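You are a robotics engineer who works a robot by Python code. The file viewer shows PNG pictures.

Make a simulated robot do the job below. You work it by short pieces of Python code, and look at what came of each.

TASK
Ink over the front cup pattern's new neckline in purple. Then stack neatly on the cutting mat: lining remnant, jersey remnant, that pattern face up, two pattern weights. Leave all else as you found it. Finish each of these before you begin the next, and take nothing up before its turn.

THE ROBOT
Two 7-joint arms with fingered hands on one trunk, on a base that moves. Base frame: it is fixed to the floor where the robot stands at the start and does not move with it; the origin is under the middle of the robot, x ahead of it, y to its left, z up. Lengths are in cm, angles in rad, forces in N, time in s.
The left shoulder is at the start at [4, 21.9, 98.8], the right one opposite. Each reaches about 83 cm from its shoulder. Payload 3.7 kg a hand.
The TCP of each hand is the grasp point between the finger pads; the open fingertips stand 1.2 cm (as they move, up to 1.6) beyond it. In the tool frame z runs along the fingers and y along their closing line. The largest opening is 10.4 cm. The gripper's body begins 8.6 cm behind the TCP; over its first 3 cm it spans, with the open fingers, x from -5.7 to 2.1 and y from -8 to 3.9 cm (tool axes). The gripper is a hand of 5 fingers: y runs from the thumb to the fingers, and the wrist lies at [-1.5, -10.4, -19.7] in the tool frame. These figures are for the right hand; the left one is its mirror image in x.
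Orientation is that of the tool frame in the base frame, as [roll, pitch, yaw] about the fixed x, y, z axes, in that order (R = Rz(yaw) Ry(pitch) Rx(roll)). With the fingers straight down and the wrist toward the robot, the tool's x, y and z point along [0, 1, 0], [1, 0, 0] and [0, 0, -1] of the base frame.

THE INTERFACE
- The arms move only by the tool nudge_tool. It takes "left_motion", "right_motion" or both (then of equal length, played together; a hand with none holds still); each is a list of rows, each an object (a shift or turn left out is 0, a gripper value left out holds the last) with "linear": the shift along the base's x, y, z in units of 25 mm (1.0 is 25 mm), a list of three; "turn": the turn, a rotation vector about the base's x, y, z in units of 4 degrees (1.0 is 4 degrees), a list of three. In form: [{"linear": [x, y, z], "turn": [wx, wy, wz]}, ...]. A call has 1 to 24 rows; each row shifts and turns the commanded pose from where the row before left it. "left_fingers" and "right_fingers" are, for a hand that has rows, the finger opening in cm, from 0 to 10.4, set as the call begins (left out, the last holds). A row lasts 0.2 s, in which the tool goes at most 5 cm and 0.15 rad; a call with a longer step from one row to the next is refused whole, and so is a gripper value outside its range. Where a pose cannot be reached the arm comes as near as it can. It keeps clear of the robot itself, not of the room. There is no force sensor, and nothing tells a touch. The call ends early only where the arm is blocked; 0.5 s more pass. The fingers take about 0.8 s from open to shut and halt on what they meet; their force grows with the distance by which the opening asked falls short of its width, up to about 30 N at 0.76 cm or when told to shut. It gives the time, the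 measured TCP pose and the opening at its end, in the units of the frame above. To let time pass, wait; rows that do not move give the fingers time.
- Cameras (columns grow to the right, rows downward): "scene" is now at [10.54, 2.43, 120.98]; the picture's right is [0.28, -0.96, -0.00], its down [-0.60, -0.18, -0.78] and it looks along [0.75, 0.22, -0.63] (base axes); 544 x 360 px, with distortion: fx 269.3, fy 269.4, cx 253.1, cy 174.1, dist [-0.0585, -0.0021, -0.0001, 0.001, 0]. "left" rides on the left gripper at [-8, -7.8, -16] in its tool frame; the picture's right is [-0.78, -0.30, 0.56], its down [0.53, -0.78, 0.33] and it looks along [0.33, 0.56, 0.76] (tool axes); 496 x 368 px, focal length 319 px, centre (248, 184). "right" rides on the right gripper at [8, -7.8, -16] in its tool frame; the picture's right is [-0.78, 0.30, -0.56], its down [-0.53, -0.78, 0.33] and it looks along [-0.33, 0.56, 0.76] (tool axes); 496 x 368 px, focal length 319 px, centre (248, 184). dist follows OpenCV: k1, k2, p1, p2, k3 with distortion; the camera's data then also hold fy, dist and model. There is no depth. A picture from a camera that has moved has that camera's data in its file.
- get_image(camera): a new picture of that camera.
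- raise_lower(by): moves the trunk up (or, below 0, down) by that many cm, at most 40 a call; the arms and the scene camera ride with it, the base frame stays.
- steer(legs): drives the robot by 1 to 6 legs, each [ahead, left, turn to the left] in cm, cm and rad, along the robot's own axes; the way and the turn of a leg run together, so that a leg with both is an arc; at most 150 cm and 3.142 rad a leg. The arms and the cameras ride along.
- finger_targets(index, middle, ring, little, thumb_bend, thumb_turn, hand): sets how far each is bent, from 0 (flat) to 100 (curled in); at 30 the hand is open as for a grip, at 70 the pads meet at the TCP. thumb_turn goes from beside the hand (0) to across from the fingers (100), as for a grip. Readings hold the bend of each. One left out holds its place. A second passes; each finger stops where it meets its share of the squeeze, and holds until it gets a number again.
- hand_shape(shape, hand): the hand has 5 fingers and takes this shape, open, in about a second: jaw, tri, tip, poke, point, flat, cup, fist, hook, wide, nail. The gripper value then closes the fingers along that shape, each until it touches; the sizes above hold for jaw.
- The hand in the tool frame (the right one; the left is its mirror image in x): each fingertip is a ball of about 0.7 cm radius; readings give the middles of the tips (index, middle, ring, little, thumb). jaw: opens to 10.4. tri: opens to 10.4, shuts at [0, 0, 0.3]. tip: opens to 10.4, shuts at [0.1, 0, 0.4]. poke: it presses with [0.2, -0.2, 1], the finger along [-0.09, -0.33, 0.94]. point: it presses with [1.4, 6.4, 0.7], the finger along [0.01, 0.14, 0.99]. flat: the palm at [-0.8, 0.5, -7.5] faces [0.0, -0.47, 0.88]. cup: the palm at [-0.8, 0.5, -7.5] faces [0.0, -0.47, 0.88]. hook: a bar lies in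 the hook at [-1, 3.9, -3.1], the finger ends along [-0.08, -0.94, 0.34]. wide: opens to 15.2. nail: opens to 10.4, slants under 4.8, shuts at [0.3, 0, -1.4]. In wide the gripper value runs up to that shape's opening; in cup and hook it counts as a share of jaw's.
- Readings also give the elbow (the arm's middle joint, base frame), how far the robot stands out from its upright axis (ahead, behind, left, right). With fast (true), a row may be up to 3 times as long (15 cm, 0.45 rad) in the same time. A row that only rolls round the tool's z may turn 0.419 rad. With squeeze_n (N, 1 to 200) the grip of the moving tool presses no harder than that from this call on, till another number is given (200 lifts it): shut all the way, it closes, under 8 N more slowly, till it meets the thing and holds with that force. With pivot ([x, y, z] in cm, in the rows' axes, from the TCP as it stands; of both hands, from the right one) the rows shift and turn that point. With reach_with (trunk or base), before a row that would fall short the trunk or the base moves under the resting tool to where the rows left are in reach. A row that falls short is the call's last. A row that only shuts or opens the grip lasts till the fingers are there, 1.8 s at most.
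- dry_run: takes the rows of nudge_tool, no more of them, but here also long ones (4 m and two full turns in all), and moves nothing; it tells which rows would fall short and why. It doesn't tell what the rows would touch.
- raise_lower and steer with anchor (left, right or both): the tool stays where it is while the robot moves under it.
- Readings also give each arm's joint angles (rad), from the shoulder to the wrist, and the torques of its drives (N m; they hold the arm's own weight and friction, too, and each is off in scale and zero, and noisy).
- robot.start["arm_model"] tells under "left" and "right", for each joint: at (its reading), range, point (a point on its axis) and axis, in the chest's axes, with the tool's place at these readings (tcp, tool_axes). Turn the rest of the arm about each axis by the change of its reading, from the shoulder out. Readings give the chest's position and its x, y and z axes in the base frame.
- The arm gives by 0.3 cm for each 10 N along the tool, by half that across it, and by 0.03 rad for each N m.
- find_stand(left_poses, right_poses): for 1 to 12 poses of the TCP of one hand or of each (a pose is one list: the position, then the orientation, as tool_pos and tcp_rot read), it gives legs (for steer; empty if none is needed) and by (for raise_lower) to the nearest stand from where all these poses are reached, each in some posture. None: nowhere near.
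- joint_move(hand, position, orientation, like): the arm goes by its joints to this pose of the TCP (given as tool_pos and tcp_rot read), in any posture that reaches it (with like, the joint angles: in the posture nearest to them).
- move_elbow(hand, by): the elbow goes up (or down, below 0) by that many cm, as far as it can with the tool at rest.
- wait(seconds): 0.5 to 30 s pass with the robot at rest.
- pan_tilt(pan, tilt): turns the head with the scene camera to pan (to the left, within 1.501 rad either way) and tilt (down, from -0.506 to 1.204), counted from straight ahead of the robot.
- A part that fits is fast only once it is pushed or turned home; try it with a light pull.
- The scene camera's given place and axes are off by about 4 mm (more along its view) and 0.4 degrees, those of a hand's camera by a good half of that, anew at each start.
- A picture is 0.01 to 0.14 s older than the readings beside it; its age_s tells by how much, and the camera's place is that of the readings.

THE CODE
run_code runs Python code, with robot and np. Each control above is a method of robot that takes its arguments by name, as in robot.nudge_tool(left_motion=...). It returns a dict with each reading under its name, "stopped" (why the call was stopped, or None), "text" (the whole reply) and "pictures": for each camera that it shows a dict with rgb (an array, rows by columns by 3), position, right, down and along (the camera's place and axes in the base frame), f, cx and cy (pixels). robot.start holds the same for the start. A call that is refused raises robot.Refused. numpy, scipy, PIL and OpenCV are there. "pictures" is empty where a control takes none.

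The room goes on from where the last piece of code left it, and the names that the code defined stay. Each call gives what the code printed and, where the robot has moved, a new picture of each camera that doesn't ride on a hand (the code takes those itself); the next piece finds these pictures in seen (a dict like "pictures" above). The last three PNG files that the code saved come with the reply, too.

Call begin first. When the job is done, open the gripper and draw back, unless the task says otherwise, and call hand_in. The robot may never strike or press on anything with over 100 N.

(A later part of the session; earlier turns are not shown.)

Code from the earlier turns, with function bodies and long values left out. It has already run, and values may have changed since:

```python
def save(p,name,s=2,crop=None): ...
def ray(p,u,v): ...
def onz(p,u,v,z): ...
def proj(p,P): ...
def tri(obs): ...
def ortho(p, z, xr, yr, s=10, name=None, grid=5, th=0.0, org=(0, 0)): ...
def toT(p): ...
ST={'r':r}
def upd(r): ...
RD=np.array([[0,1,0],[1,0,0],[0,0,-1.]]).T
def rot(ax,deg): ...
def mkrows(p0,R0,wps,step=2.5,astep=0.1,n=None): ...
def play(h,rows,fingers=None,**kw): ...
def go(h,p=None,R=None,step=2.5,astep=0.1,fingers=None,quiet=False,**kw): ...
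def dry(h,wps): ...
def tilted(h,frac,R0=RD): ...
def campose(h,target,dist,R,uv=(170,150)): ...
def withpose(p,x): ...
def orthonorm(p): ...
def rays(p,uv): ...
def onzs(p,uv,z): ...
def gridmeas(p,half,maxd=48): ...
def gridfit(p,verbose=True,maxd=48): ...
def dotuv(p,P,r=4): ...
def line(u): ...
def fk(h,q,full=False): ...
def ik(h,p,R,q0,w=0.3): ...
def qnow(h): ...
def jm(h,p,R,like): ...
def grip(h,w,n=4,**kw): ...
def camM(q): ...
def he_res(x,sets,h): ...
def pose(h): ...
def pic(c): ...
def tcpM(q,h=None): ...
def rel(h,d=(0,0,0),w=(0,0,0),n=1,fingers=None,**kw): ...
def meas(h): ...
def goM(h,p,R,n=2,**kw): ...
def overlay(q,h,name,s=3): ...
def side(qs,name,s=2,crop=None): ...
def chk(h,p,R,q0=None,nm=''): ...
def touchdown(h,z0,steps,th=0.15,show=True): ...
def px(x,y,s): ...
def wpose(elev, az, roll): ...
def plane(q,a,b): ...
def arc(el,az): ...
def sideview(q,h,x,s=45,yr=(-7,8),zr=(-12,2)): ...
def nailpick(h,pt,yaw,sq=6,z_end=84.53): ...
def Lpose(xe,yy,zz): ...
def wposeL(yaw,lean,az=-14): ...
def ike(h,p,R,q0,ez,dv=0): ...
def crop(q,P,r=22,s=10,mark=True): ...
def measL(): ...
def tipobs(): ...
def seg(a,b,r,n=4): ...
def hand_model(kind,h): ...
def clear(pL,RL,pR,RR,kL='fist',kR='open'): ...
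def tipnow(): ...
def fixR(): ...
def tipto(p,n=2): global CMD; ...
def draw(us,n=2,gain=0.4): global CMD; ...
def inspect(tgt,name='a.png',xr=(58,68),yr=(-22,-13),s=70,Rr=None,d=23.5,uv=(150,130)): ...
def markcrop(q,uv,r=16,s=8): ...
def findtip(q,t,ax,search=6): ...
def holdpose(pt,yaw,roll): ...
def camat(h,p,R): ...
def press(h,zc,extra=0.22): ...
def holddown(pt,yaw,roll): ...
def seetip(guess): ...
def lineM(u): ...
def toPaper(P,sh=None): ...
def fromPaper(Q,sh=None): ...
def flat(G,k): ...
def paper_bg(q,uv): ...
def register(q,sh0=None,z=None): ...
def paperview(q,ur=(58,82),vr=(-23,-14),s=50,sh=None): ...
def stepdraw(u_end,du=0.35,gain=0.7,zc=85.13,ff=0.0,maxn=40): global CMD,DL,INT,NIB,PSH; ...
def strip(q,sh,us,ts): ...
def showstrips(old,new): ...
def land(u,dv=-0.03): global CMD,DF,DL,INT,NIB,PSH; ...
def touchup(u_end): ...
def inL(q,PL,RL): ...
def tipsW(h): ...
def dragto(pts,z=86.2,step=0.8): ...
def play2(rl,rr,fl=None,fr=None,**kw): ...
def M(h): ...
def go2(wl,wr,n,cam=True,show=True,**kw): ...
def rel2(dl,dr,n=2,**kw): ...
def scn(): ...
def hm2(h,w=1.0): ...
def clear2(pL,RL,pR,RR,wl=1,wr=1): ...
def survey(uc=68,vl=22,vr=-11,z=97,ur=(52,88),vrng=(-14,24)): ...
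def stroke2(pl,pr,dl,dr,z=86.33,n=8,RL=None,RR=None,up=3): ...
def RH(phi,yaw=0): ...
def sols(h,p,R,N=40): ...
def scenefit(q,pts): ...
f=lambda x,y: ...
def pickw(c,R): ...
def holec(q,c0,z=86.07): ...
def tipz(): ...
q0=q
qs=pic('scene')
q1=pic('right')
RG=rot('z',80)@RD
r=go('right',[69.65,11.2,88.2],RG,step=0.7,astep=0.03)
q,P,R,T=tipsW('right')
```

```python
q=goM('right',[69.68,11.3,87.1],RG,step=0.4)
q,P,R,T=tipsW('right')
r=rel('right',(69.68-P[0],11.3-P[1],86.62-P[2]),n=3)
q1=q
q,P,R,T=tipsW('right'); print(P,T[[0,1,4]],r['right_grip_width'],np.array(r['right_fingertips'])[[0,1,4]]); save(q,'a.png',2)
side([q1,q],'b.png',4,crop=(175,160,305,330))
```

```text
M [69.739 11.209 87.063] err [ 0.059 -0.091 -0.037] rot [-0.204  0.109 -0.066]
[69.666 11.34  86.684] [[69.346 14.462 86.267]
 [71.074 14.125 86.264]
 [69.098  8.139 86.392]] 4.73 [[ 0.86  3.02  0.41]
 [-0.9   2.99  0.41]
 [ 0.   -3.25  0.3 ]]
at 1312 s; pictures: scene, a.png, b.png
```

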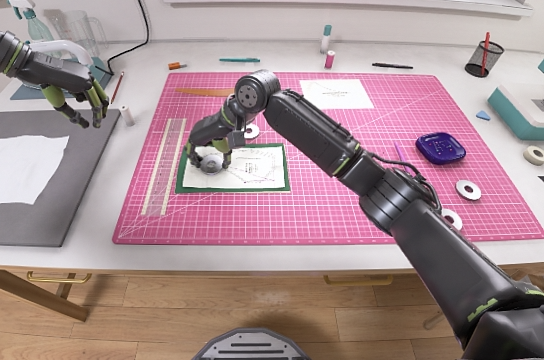

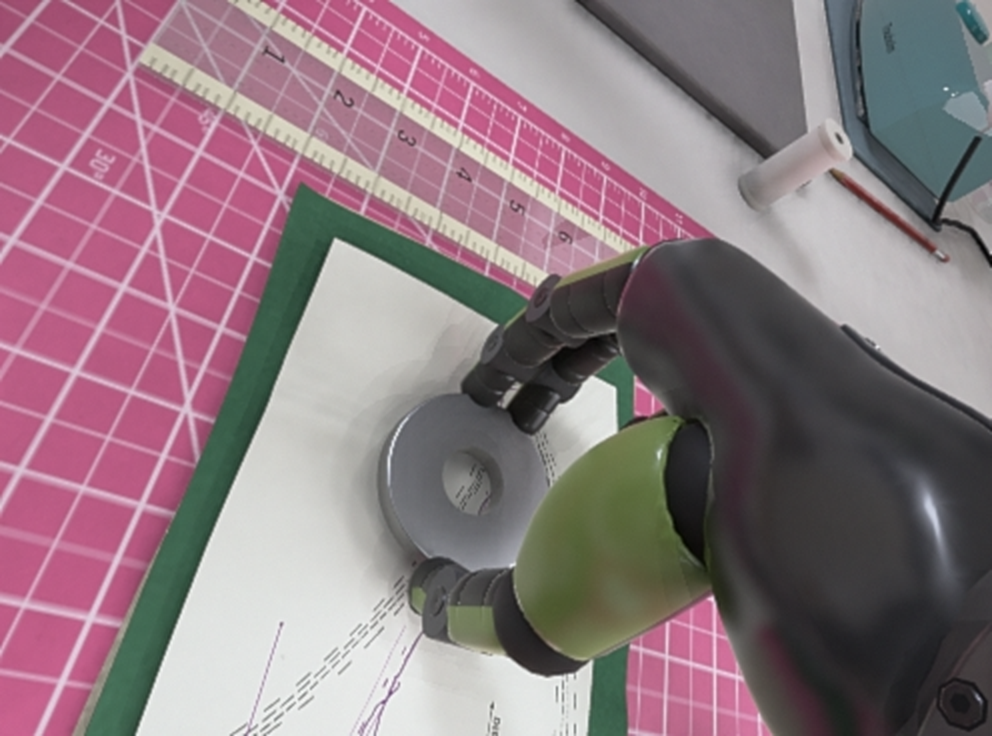

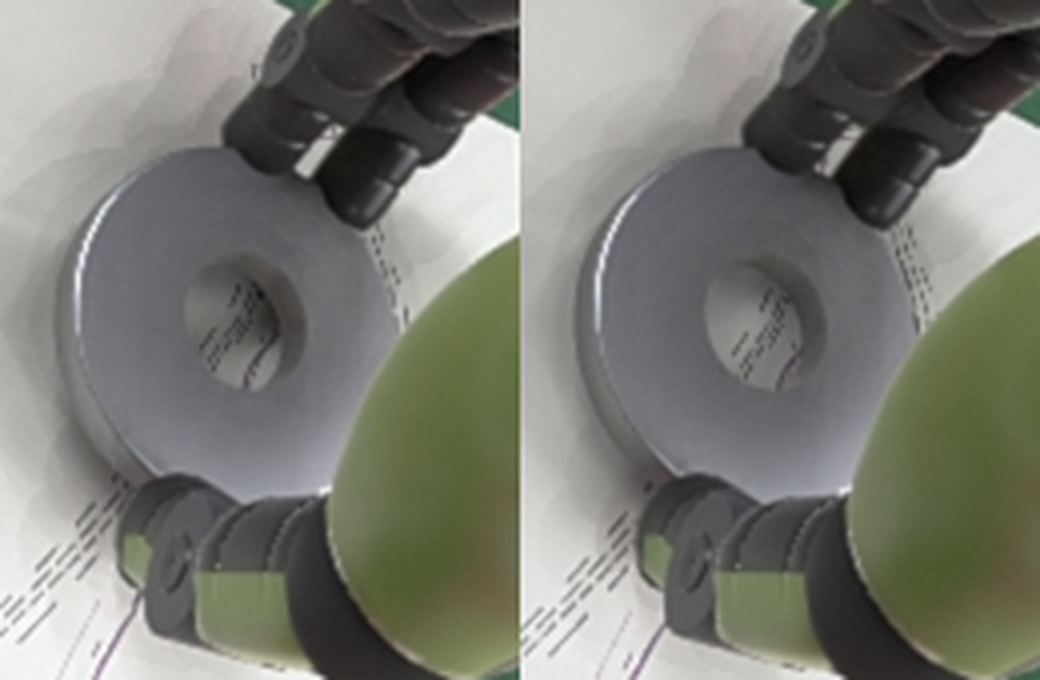

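```python
r=grip('right',5.75,5); print(r['right_grip_width'],np.array(r['right_fingertips'])[[0,1,4]])
q1=pic('right')
rel('right',(0,0,0.4),n=2)
rel('right',(0,0,2.0),n=4,fingers=6.6)
rel('right',(0,0,4),n=3)
q,P,R,T=tipsW('right'); print(P); save(q,'a.png',2); save(q1,'b.png',2)
ortho(q,86.2,(60,80),(0,22),35,'c.png',grid=1)
```

```text
5.76 [[ 0.88  3.59  0.38]
 [-0.84  3.6   0.49]
 [-0.02 -3.7   0.33]]
[69.685 11.427 93.059]
at 1316 s; pictures: scene, a.png, b.png, c.png
```

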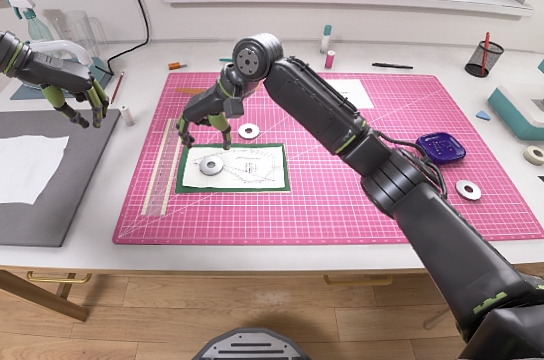

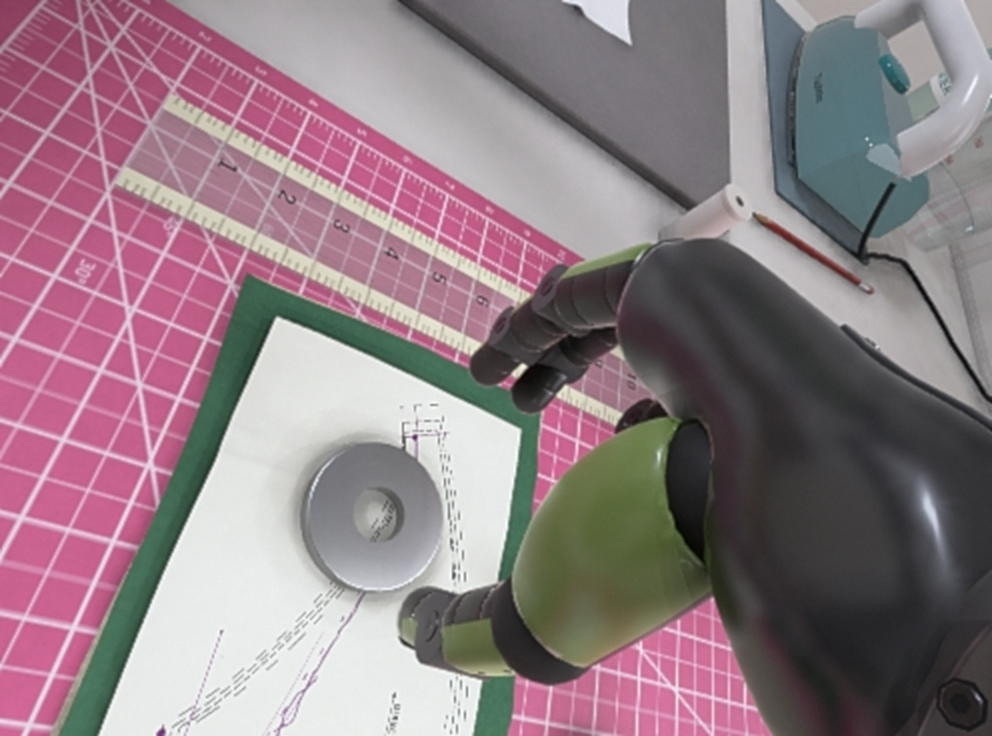

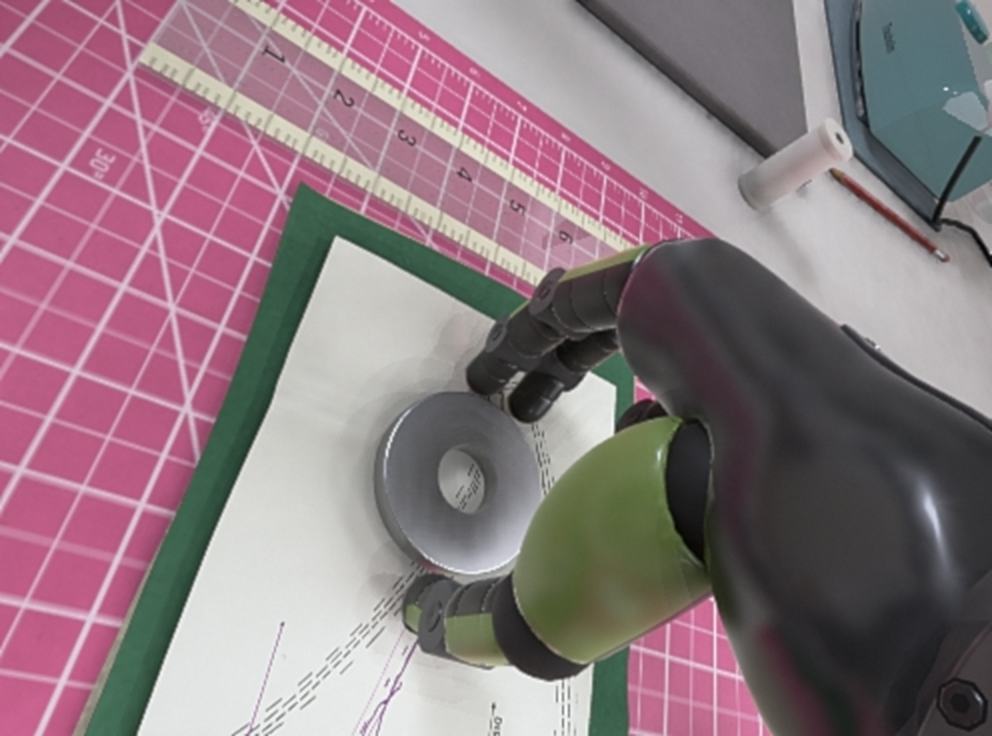

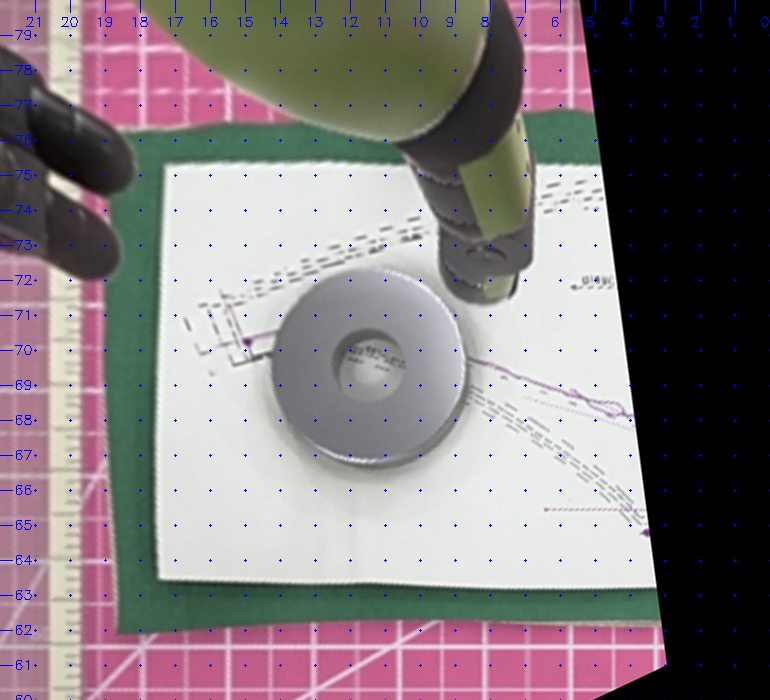

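```python
rel('right',(0,0,3),n=2)
go('right',[60,-12,97],rot('z',70)@RD,step=2.5)
upd(robot.hand_shape(shape='point',hand='right')); tip=np.array(ST['r']['right_fingertips'][0]); print(tip)
q0=qnow('right')
for (u,v,yaw,z) in [(54.7,-39.4,50,95),(54.7,-39.4,40,86.2),(54.7,-39.4,60,86.2),(54.7,-25,60,86.2),(54.7,-15,75,86.2)]:
    Rr=rot('z',yaw)@RD; q0=chk('right',np.array([u,v,z])-Rr@tip,Rr,q0,'drag %s'%((u,v,yaw),))
```

```text
right at [ 59.849 -12.107  97.25 ] err [-0.151 -0.107  0.25 ] ang 0.32 w 6.49
[1.4  6.39 0.01]
drag (54.7, -39.4, 50) right [ 0.09  0.88  0.73  1.78  1.47 -2.01 -0.84] 0.01 elbow [ 26.1 -45.2  95.2]
drag (54.7, -39.4, 40) right [-0.1   0.66  0.8   1.86  1.27 -1.84 -0.88] 0.0 elbow [ 21.9 -40.7  90.2]
drag (54.7, -39.4, 60) right [ 0.05  0.79  0.63  1.62  1.37 -1.93 -1.19] 0.0 elbow [ 25.5 -43.3  92.9]
drag (54.7, -25, 60) right [ 0.03  0.59  0.46  2.07  1.29 -1.89 -0.82] 0.0 elbow [ 25.3 -38.3  88.4]
drag (54.7, -15, 75) right [ 0.21  0.49  0.15  2.11  1.24 -1.92 -0.79] 0.0 elbow [ 30.4 -35.2  87.5]
at 1321 s; pictures: scene
```

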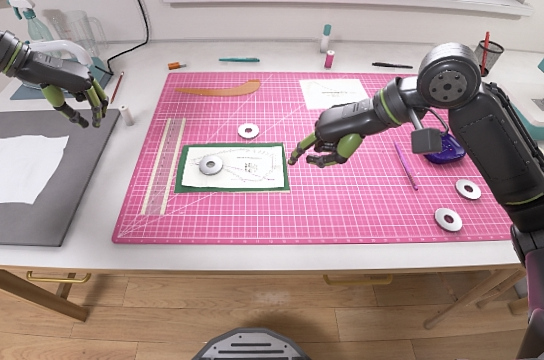

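```python
Rr=rot('z',35)@RD
r=go('right',np.array([54.7,-33,95])-Rr@tip,Rr,step=2.5); print(r['right_joint angles'],r['right_elbow'],r['stopped'])
r=go('right',np.array([55.5,-39.4,93])-Rr@tip,Rr,step=2.0); print(r['right_joint angles'],r['right_elbow'],r['stopped'])
q,P,R=M('right'); save(q,'a.png',2); cB,d=holec(q,(54.7,-39.4)); print(cB,d,P)
ortho(q,86.07,(49,61),(-45,-33),50,'b.png',grid=1)
```

```text
right at [ 50.295 -37.756  94.99 ] err [ 0.027  0.056 -0.02 ] ang 0.29 w 0.0
[0.616, 2.075, -0.934, 2.175, 2.234, -0.581, -0.719] [28.79, -42.1, 126.24] None
right at [ 51.089 -44.119  92.79 ] err [ 0.021  0.093 -0.22 ] ang 0.28 w 0.0
[0.686, 1.998, -1.051, 1.941, 2.353, -0.703, -0.969] [29.55, -42.95, 124.1] None
[ 54.748 -39.38 ] 1.8781328054038924 [ 51.06  -44.191  92.825]
at 1326 s; pictures: scene, a.png, b.png
```

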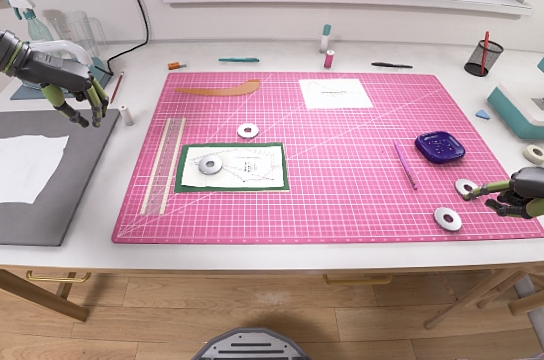

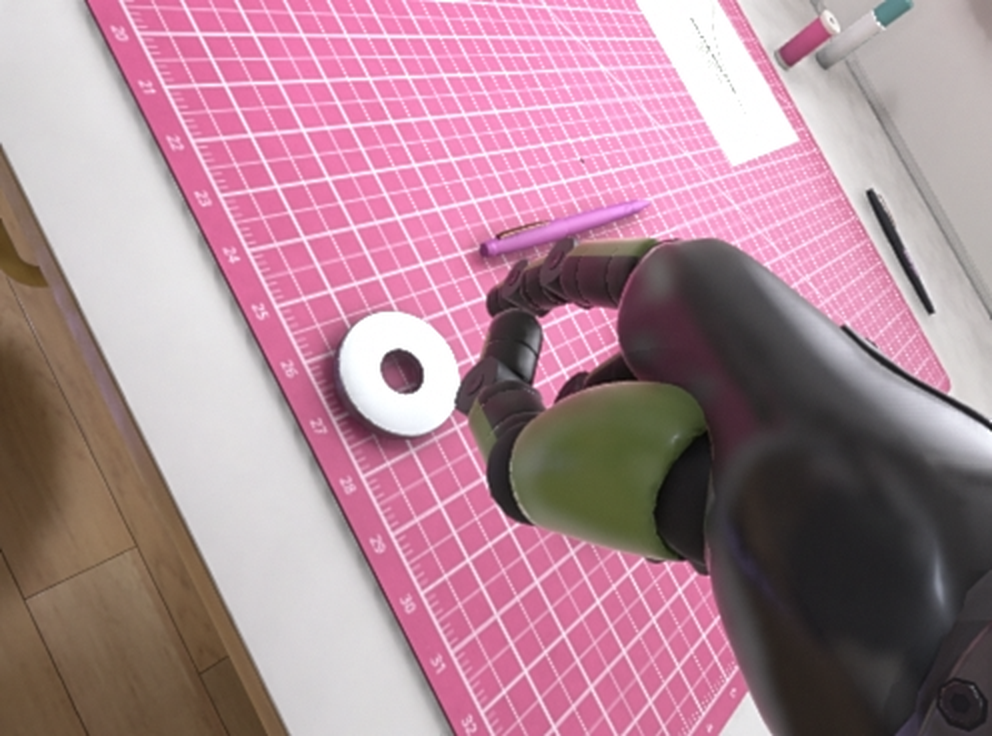

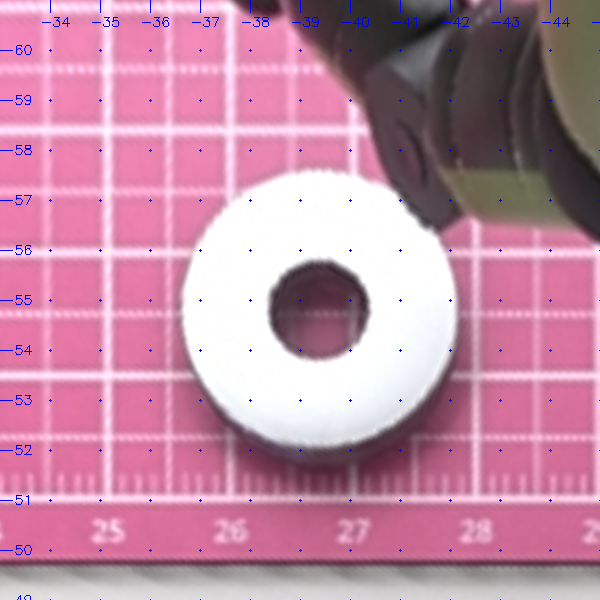

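```python
cB=np.array([54.8,-39.38])
q=dragto([(cB[0],cB[1],35)],z=88.0,step=1.2)
q=dragto([(cB[0],cB[1],35)],z=87.0,step=0.6)
q=dragto([(cB[0],cB[1],35)],z=86.22,step=0.4)
q=dragto([(54.8,-30,45)],z=86.22,step=0.8)
save(q,'a.png',2)
```

```text
[ 54.836 -39.388  87.961] [0.689, 1.943, -1.189, 1.937, 2.342, -0.588, -1.047]
[ 54.81  -39.441  87.1  ] [0.7, 1.93, -1.222, 1.932, 2.351, -0.564, -1.077]
[ 54.828 -39.375  86.175] [0.681, 1.918, -1.223, 1.934, 2.327, -0.539, -1.058]
[ 54.761 -29.842  86.223] [0.565, 1.834, -1.042, 2.114, 2.051, -0.52, -0.808]
at 1332 s; pictures: scene, a.png
```

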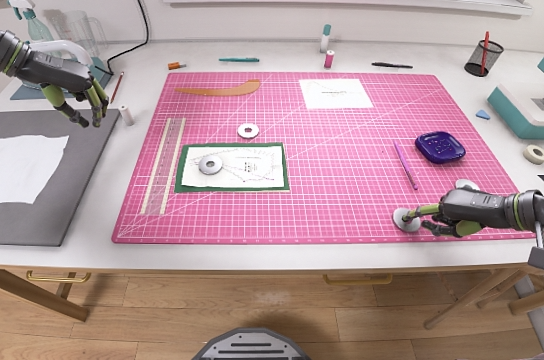

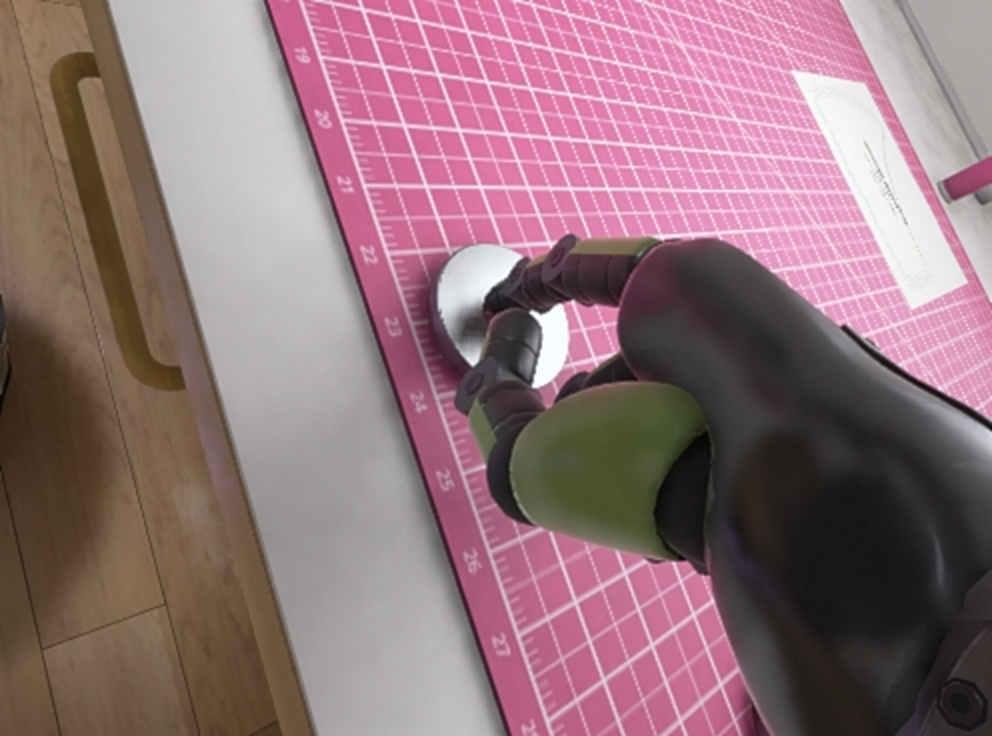

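```python
q=dragto([(54.8,-18,65)],z=86.22,step=0.8)
q=dragto([(53.5,-7,85)],z=86.22,step=0.8)
q=dragto([(49.8,-7,88)],z=86.2,step=0.5)
q=dragto([(48.5,-7,88)],z=86.14,step=0.3)
rel('right',(0.15,0,0.6),n=2); rel('right',(0,0,3),n=3); rel('right',(3,0,2),n=3)
q,P,R,T=tipsW('right'); save(q,'a.png',2); print(P,T[0])
ortho(q,85.95,(43,55),(-13,-1),50,'b.png',grid=1)
```

```text
[ 54.817 -18.114  86.221] [0.592, 1.47, -0.843, 2.164, 1.719, -0.85, -0.618]
[53.257 -7.229 86.21 ] [0.766, 1.035, -0.901, 2.129, 1.564, -1.175, -0.592]
[49.829 -6.843 86.212] [0.726, 1.086, -0.897, 2.224, 1.569, -1.152, -0.595]
[48.607 -7.053 86.171] [0.702, 1.119, -0.895, 2.265, 1.564, -1.127, -0.585]
[ 52.952 -13.445  91.833] [51.787 -7.218 91.871]
at 1345 s; pictures: scene, a.png, b.png
```

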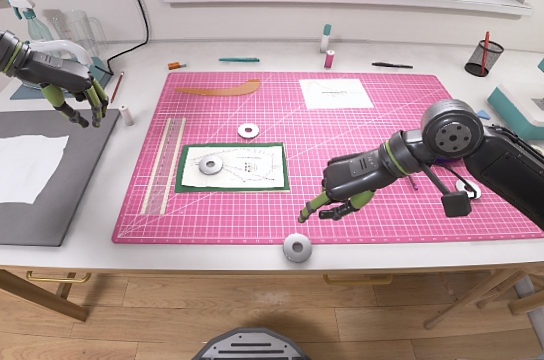

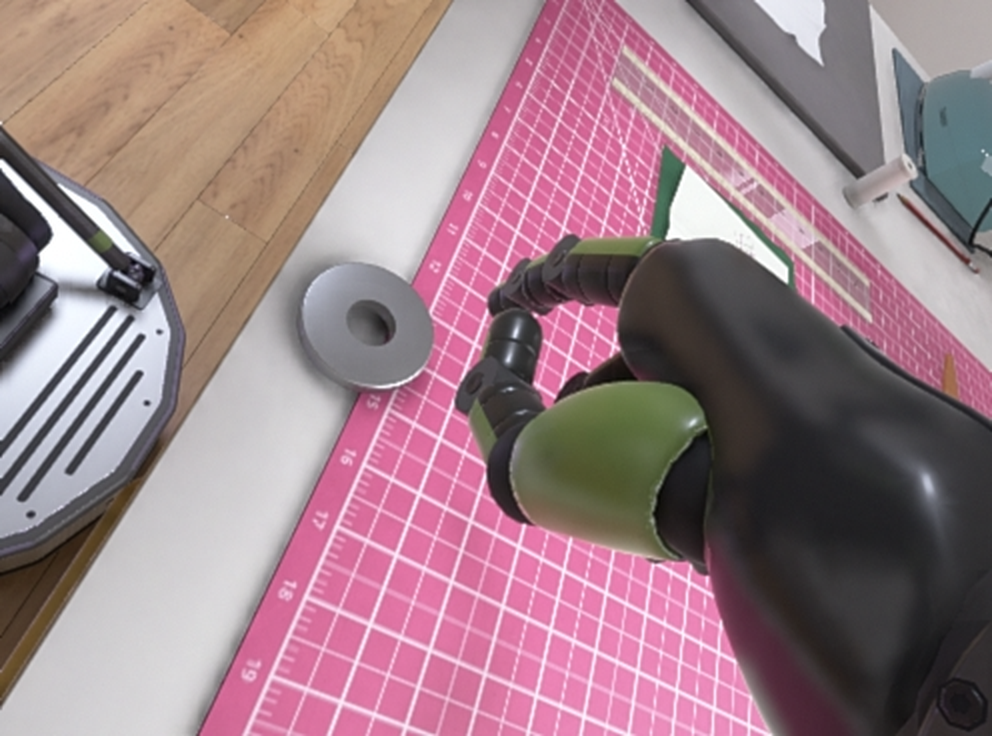

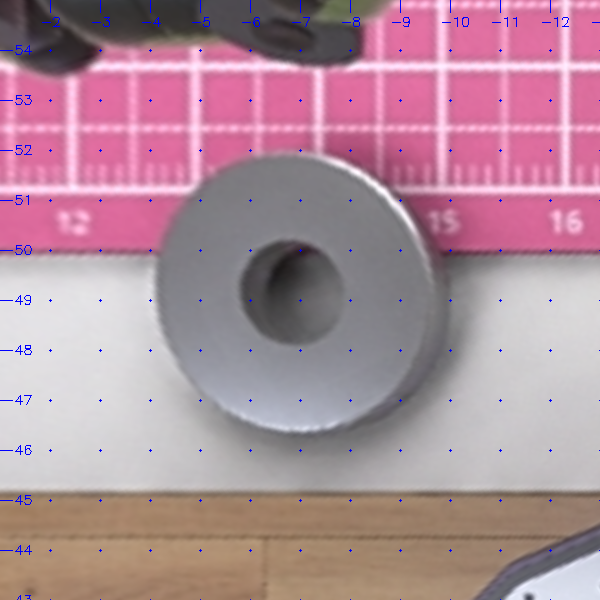

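```python
RG=rot('z',96)@RD
go('right',[49.0,-8,93],RG)
upd(robot.hand_shape(shape='tri',hand='right'))
r=grip('right',6.6,5,squeeze_n=200)
q=goM('right',[48.95,-6.8,88.2],RG,step=1.5)
q=goM('right',[48.95,-6.8,86.7],RG,step=0.6)
q,P,R,T=tipsW('right')
rel('right',(48.95-P[0],-6.8-P[1],86.16-P[2]),n=3)
r=grip('right',5.8,4); print(r['right_grip_width'],np.array(r['right_fingertips'])[[0,1,4]])
q,P,R,T=tipsW('right'); save(q,'a.png',2); print(P,T[[0,1,4]])
```

```text
right at [48.943 -7.84  92.92 ] err [-0.057  0.16  -0.08 ] ang 0.33 w 9.61
M [49.127 -6.82  88.2  ] err [ 0.177 -0.02  -0.   ] rot [ 0.04  -0.192  0.001]
M [48.985 -6.835 86.826] err [ 0.035 -0.035  0.126] rot [-0.001 -0.117 -0.042]
5.89 [[ 0.78  3.6   0.44]
 [-0.89  3.73  0.43]
 [-0.09 -3.8   0.29]]
[48.921 -6.807 86.161] [[ 47.771  -3.308  85.722]
 [ 49.418  -3.004  85.738]
 [ 49.409 -10.576  85.867]]
at 1354 s; pictures: scene, a.png
```

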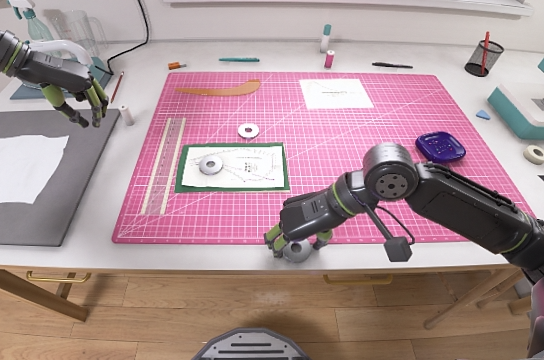

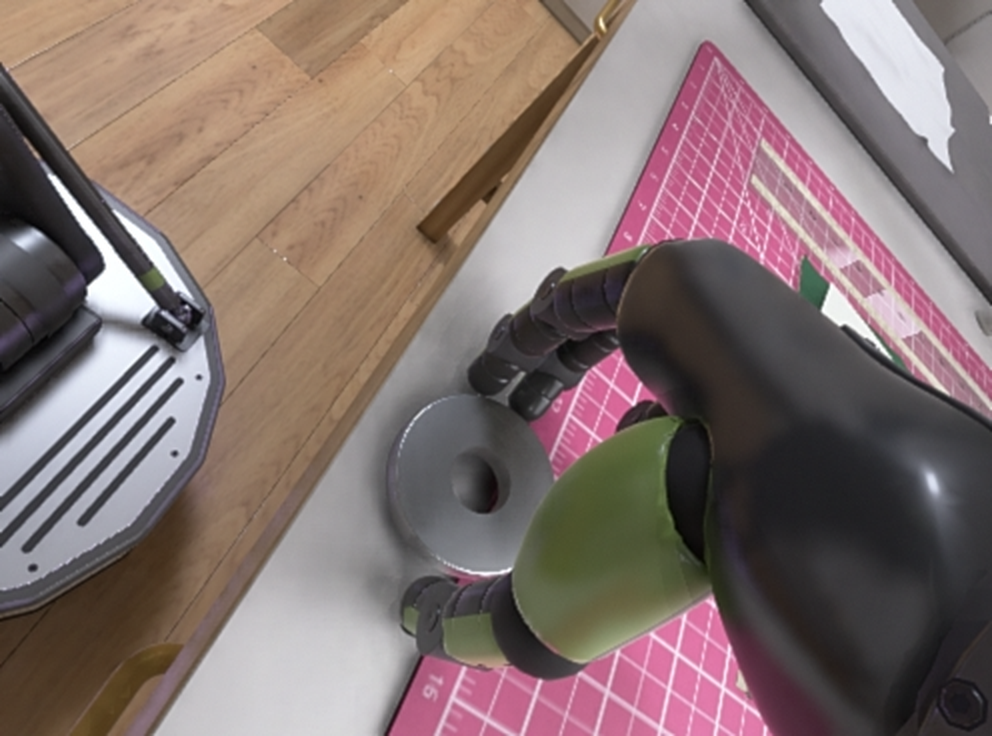

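```python
rel('right',(0,0,-0.08),n=1)
r=grip('right',4.5,8,squeeze_n=7); print(r['right_grip_width'],np.array(r['right_fingertips'])[[0,1,4]])
q0,P,R,T=tipsW('right'); print(P,T[[0,1,4]])
if r['right_grip_width']>4.6:
    r=rel('right',(0,0,0.8),n=4); print(r['right_grip_width'],np.array(r['right_fingertips'])[[0,1,4]])
q,P,R,T=tipsW('right'); side([q0,q],'a.png',4,crop=(175,160,305,330)); print(P)
```

```text
4.69 [[ 0.92  3.04  0.39]
 [-0.94  3.12  0.34]
 [ 0.09 -3.24  0.28]]
[48.98  -6.823 86.14 ] [[ 47.753  -3.894  85.751]
 [ 49.595  -3.623  85.806]
 [ 49.225 -10.055  85.856]]
4.66 [[ 0.87  2.98  0.37]
 [-0.94  3.12  0.34]
 [ 0.09 -3.24  0.28]]
[48.87  -6.742 86.892]
at 1358 s; pictures: scene, a.png
```

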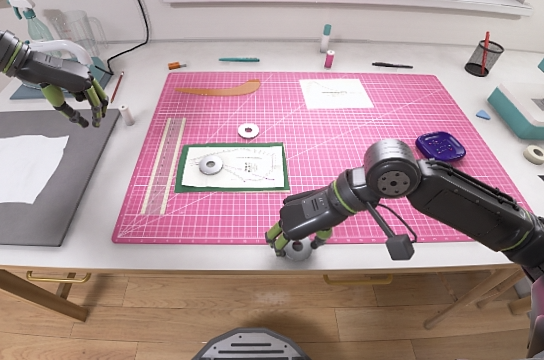

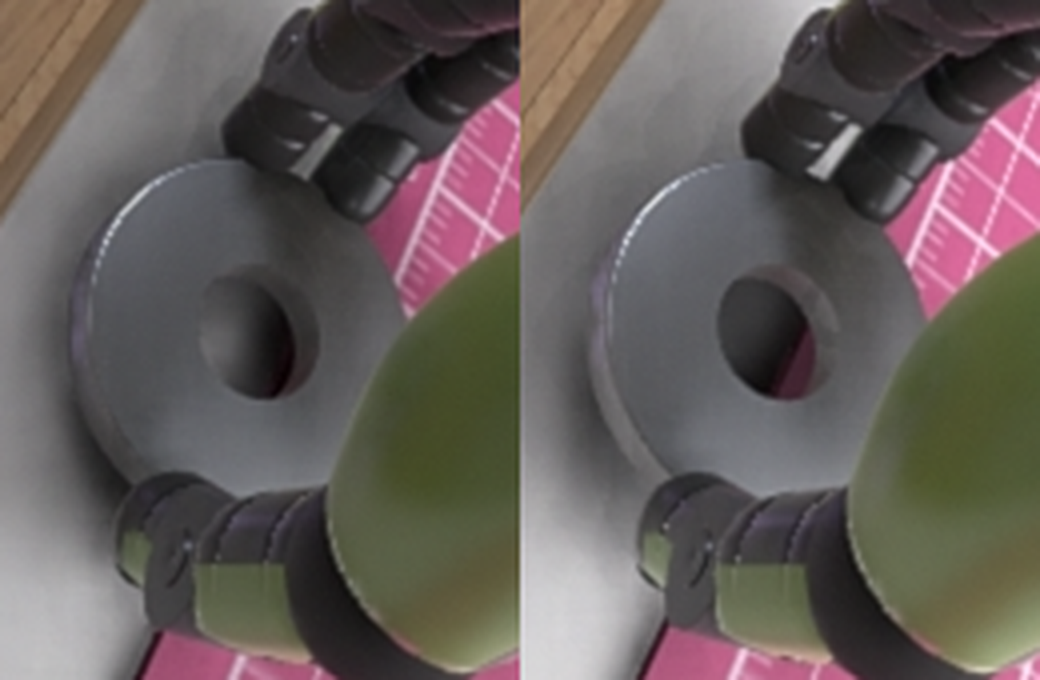

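```python
r=go('right',[49.3,-6.7,87.4],RG,step=0.3)
r=go('right',[52,-5.5,87.5],RG,step=0.5)
q1=pic('right'); print(np.array(r['right_fingertips'])[[0,1,4]])
r=go('right',[57,-3,87.6],rot('z',88)@RD,step=0.6,astep=0.03); print(np.array(r['right_fingertips'])[[0,1,4]],r['right_joint angles'])
q,P,R,T=tipsW('right'); side([q0,q1,q],'a.png',3,crop=(175,160,305,330)); print(P)
```

```text
right at [49.444 -6.654 87.32 ] err [ 0.144  0.046 -0.08 ] ang 0.46 w 4.66
right at [51.923 -5.411 87.54 ] err [-0.077  0.089  0.04 ] ang 0.21 w 4.66
[[ 0.81  2.99  0.42]
 [-0.94  3.12  0.34]
 [ 0.09 -3.24  0.28]]
right at [57.115 -3.12  87.74 ] err [ 0.115 -0.12   0.14 ] ang 0.5 w 4.66
[[ 0.81  2.99  0.42]
 [-0.94  3.12  0.34]
 [ 0.09 -3.24  0.28]] [0.913, 0.677, -0.99, 2.007, 1.408, -1.285, -0.417]
[56.937 -3.17  87.632]
at 1363 s; pictures: scene, a.png
```

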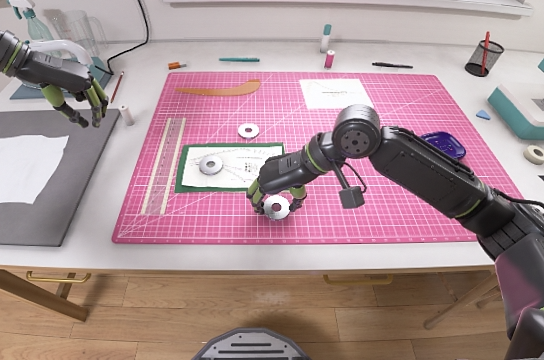

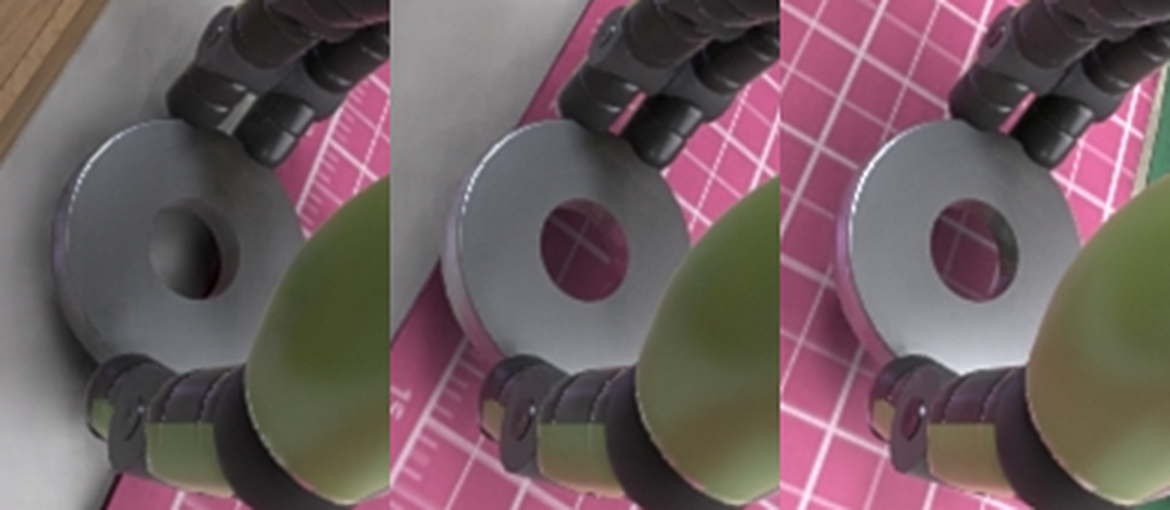

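```python
RG=rot('z',80)@RD
go('right',[58.5,-2,88.2],rot('z',86)@RD,step=0.5,astep=0.03)
r=go('right',[69.5,0.4,88.2],RG,step=0.6,astep=0.03); print(np.array(r['right_fingertips'])[[0,1,4]])
q=goM('right',[69.5,0.4,87.2],RG,step=0.4)
q,P,R,T=tipsW('right'); print(P,T[[0,1,4]]); save(q,'a.png',2)
ortho(q,P[2]-0.15,(61,79),(-8,16),35,'b.png',grid=1)
```

```text
right at [58.395 -1.905 88.17 ] err [-0.105  0.095 -0.03 ] ang 0.56 w 4.7
right at [69.53   0.157 87.98 ] err [ 0.03  -0.243 -0.22 ] ang 0.46 w 4.81
[[ 0.81  2.99  0.42]
 [-0.84  3.07  0.31]
 [ 0.11 -3.24  0.32]]
M [69.543  0.32  87.186] err [ 0.043 -0.08  -0.014] rot [ 0.112  0.181 -0.104]
[69.543  0.32  87.186] [[69.269  3.406 86.773]
 [70.907  3.196 86.878]
 [68.865 -2.85  86.862]]
at 1370 s; pictures: scene, a.png, b.png
```

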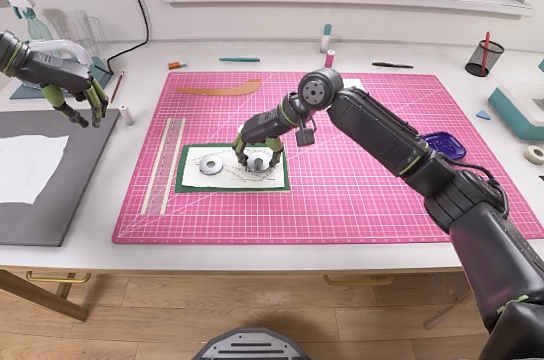

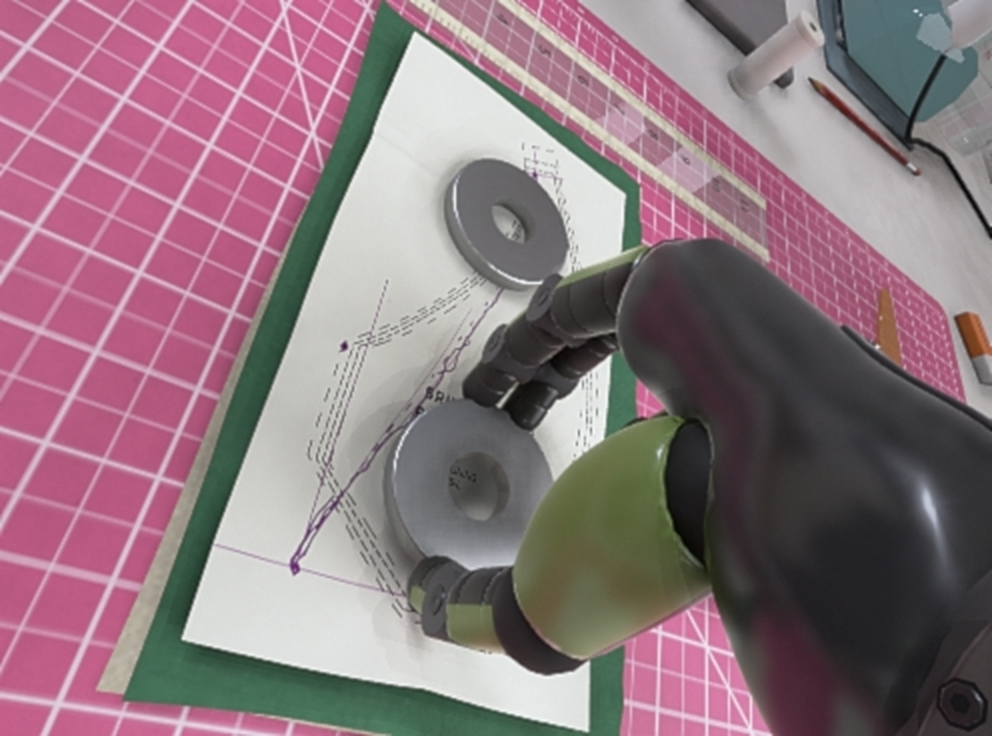

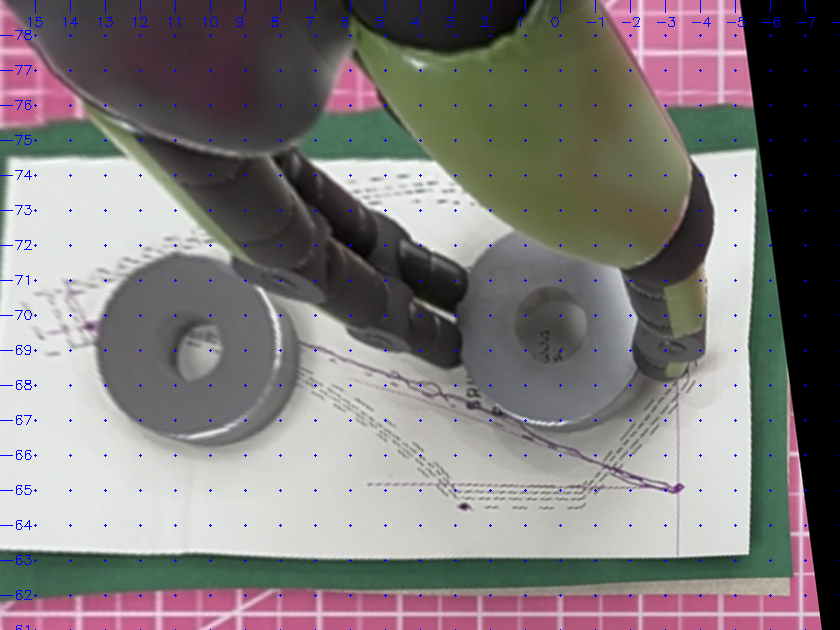

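```python
r=rel('right',(0,0.08,86.62-P[2]),n=3)
q,P,R,T=tipsW('right'); print(P,T[[0,1,4]],r['right_grip_width'])
if P[2]>86.72:
    rel('right',(0,0,86.64-P[2]),n=1); q,P,R,T=tipsW('right'); print(P)
r=grip('right',5.75,5); print(r['right_grip_width'],np.array(r['right_fingertips'])[[0,1,4]])
q1=pic('right')
rel('right',(0,0,0.4),n=2)
rel('right',(0,0,2.0),n=4,fingers=6.6)
rel('right',(0,0,5),n=3)
q,P,R,T=tipsW('right'); print(P); save(q,'a.png',2); save(q1,'b.png',2)
ortho(q,86.2,(60,80),(-9,22),30,'c.png',grid=1)
```

```text
[69.554  0.474 86.644] [[69.278  3.559 86.222]
 [70.917  3.349 86.328]
 [68.879 -2.698 86.328]] 4.81
5.73 [[ 0.89  3.59  0.42]
 [-0.85  3.6   0.28]
 [ 0.04 -3.71  0.36]]
[69.583  0.623 94.118]
at 1375 s; pictures: scene, a.png, b.png, c.png
```

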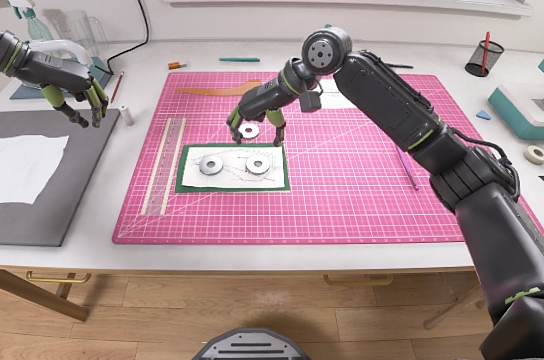

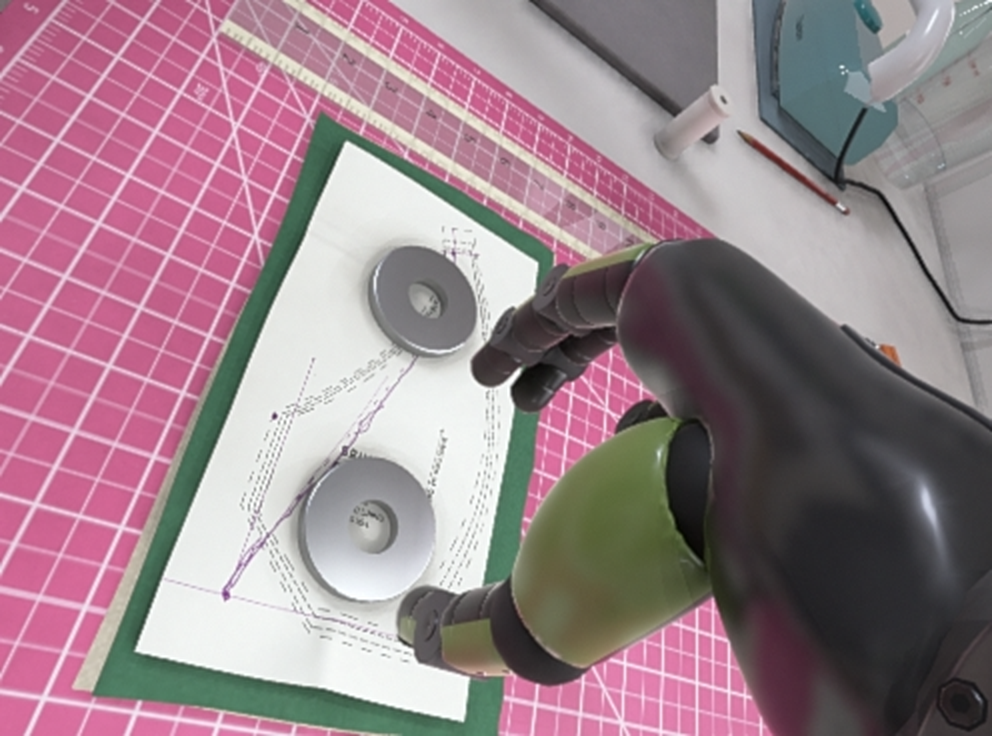

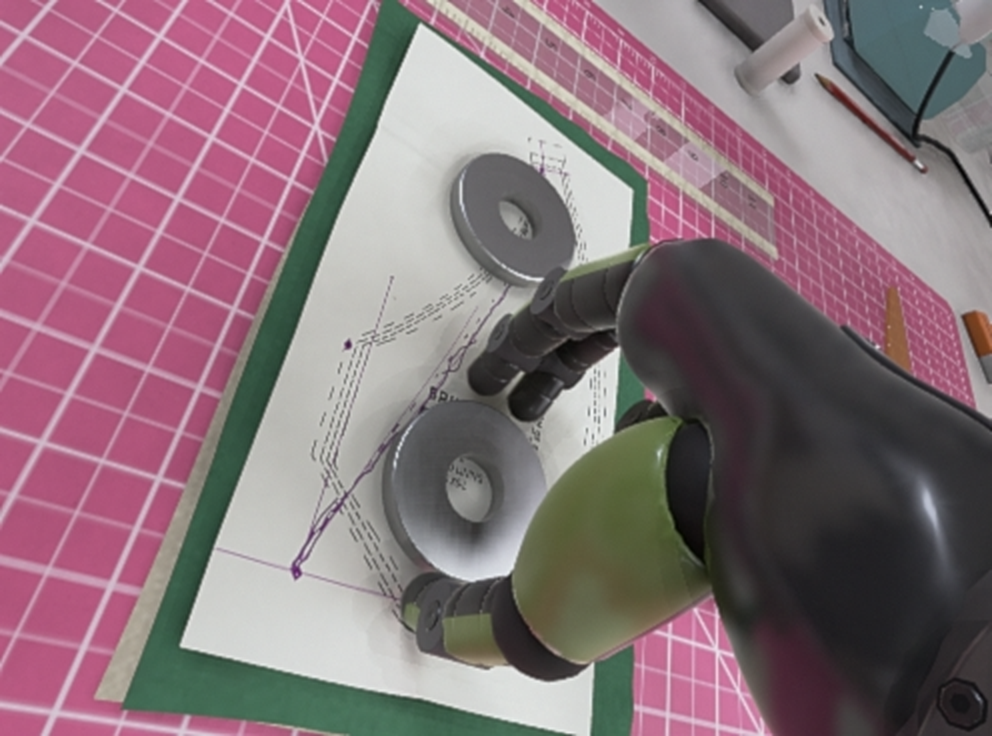

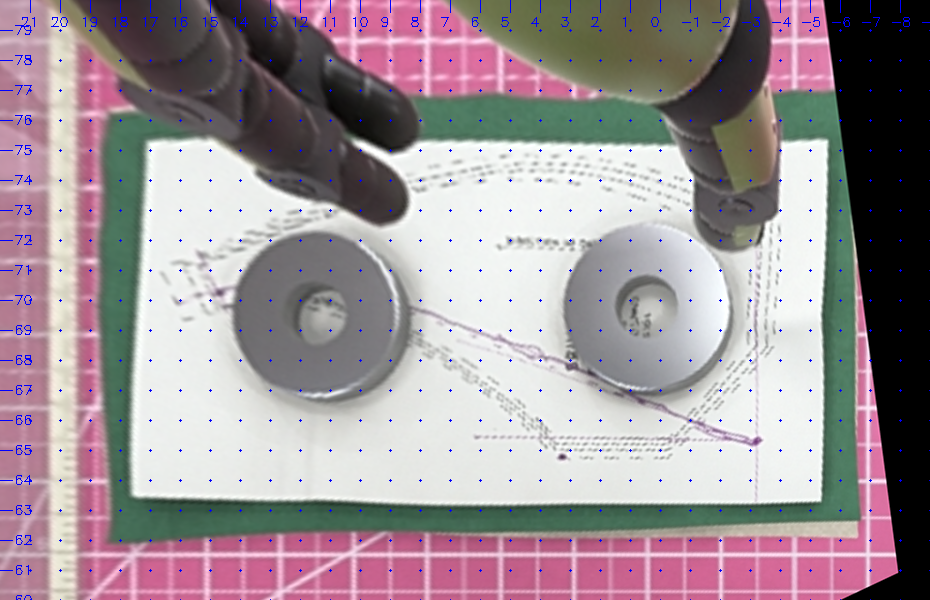

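```python
rel('right',(0,0,6),n=3)
r=go('right',[62,-22,103],rot('z',55)@RD,step=2.5)
upd(robot.hand_shape(shape='jaw',hand='right')); grip('right',10.4,4,squeeze_n=200)
upd(robot.hand_shape(shape='jaw',hand='left')); grip('left',10.4,4,squeeze_n=200)
print(pose('left')[0],pose('right')[0])
ql,Pl,Rl=M('left'); qr,Pr,Rr_=M('right')
side([ql,qr],'a.png',1.6)
s0=robot.start['pictures']['scene']; save(s0,'b.png',2)
qs=pic('scene'); save(qs,'c.png',2)
```

```text
right at [ 61.863 -22.142 103.1  ] err [-0.137 -0.142  0.1  ] ang 0.44 w 6.39
[ 68.056  33.021 101.17 ] [ 61.924 -21.972 103.06 ]
at 1385 s; pictures: scene, a.png, b.png, c.png
```

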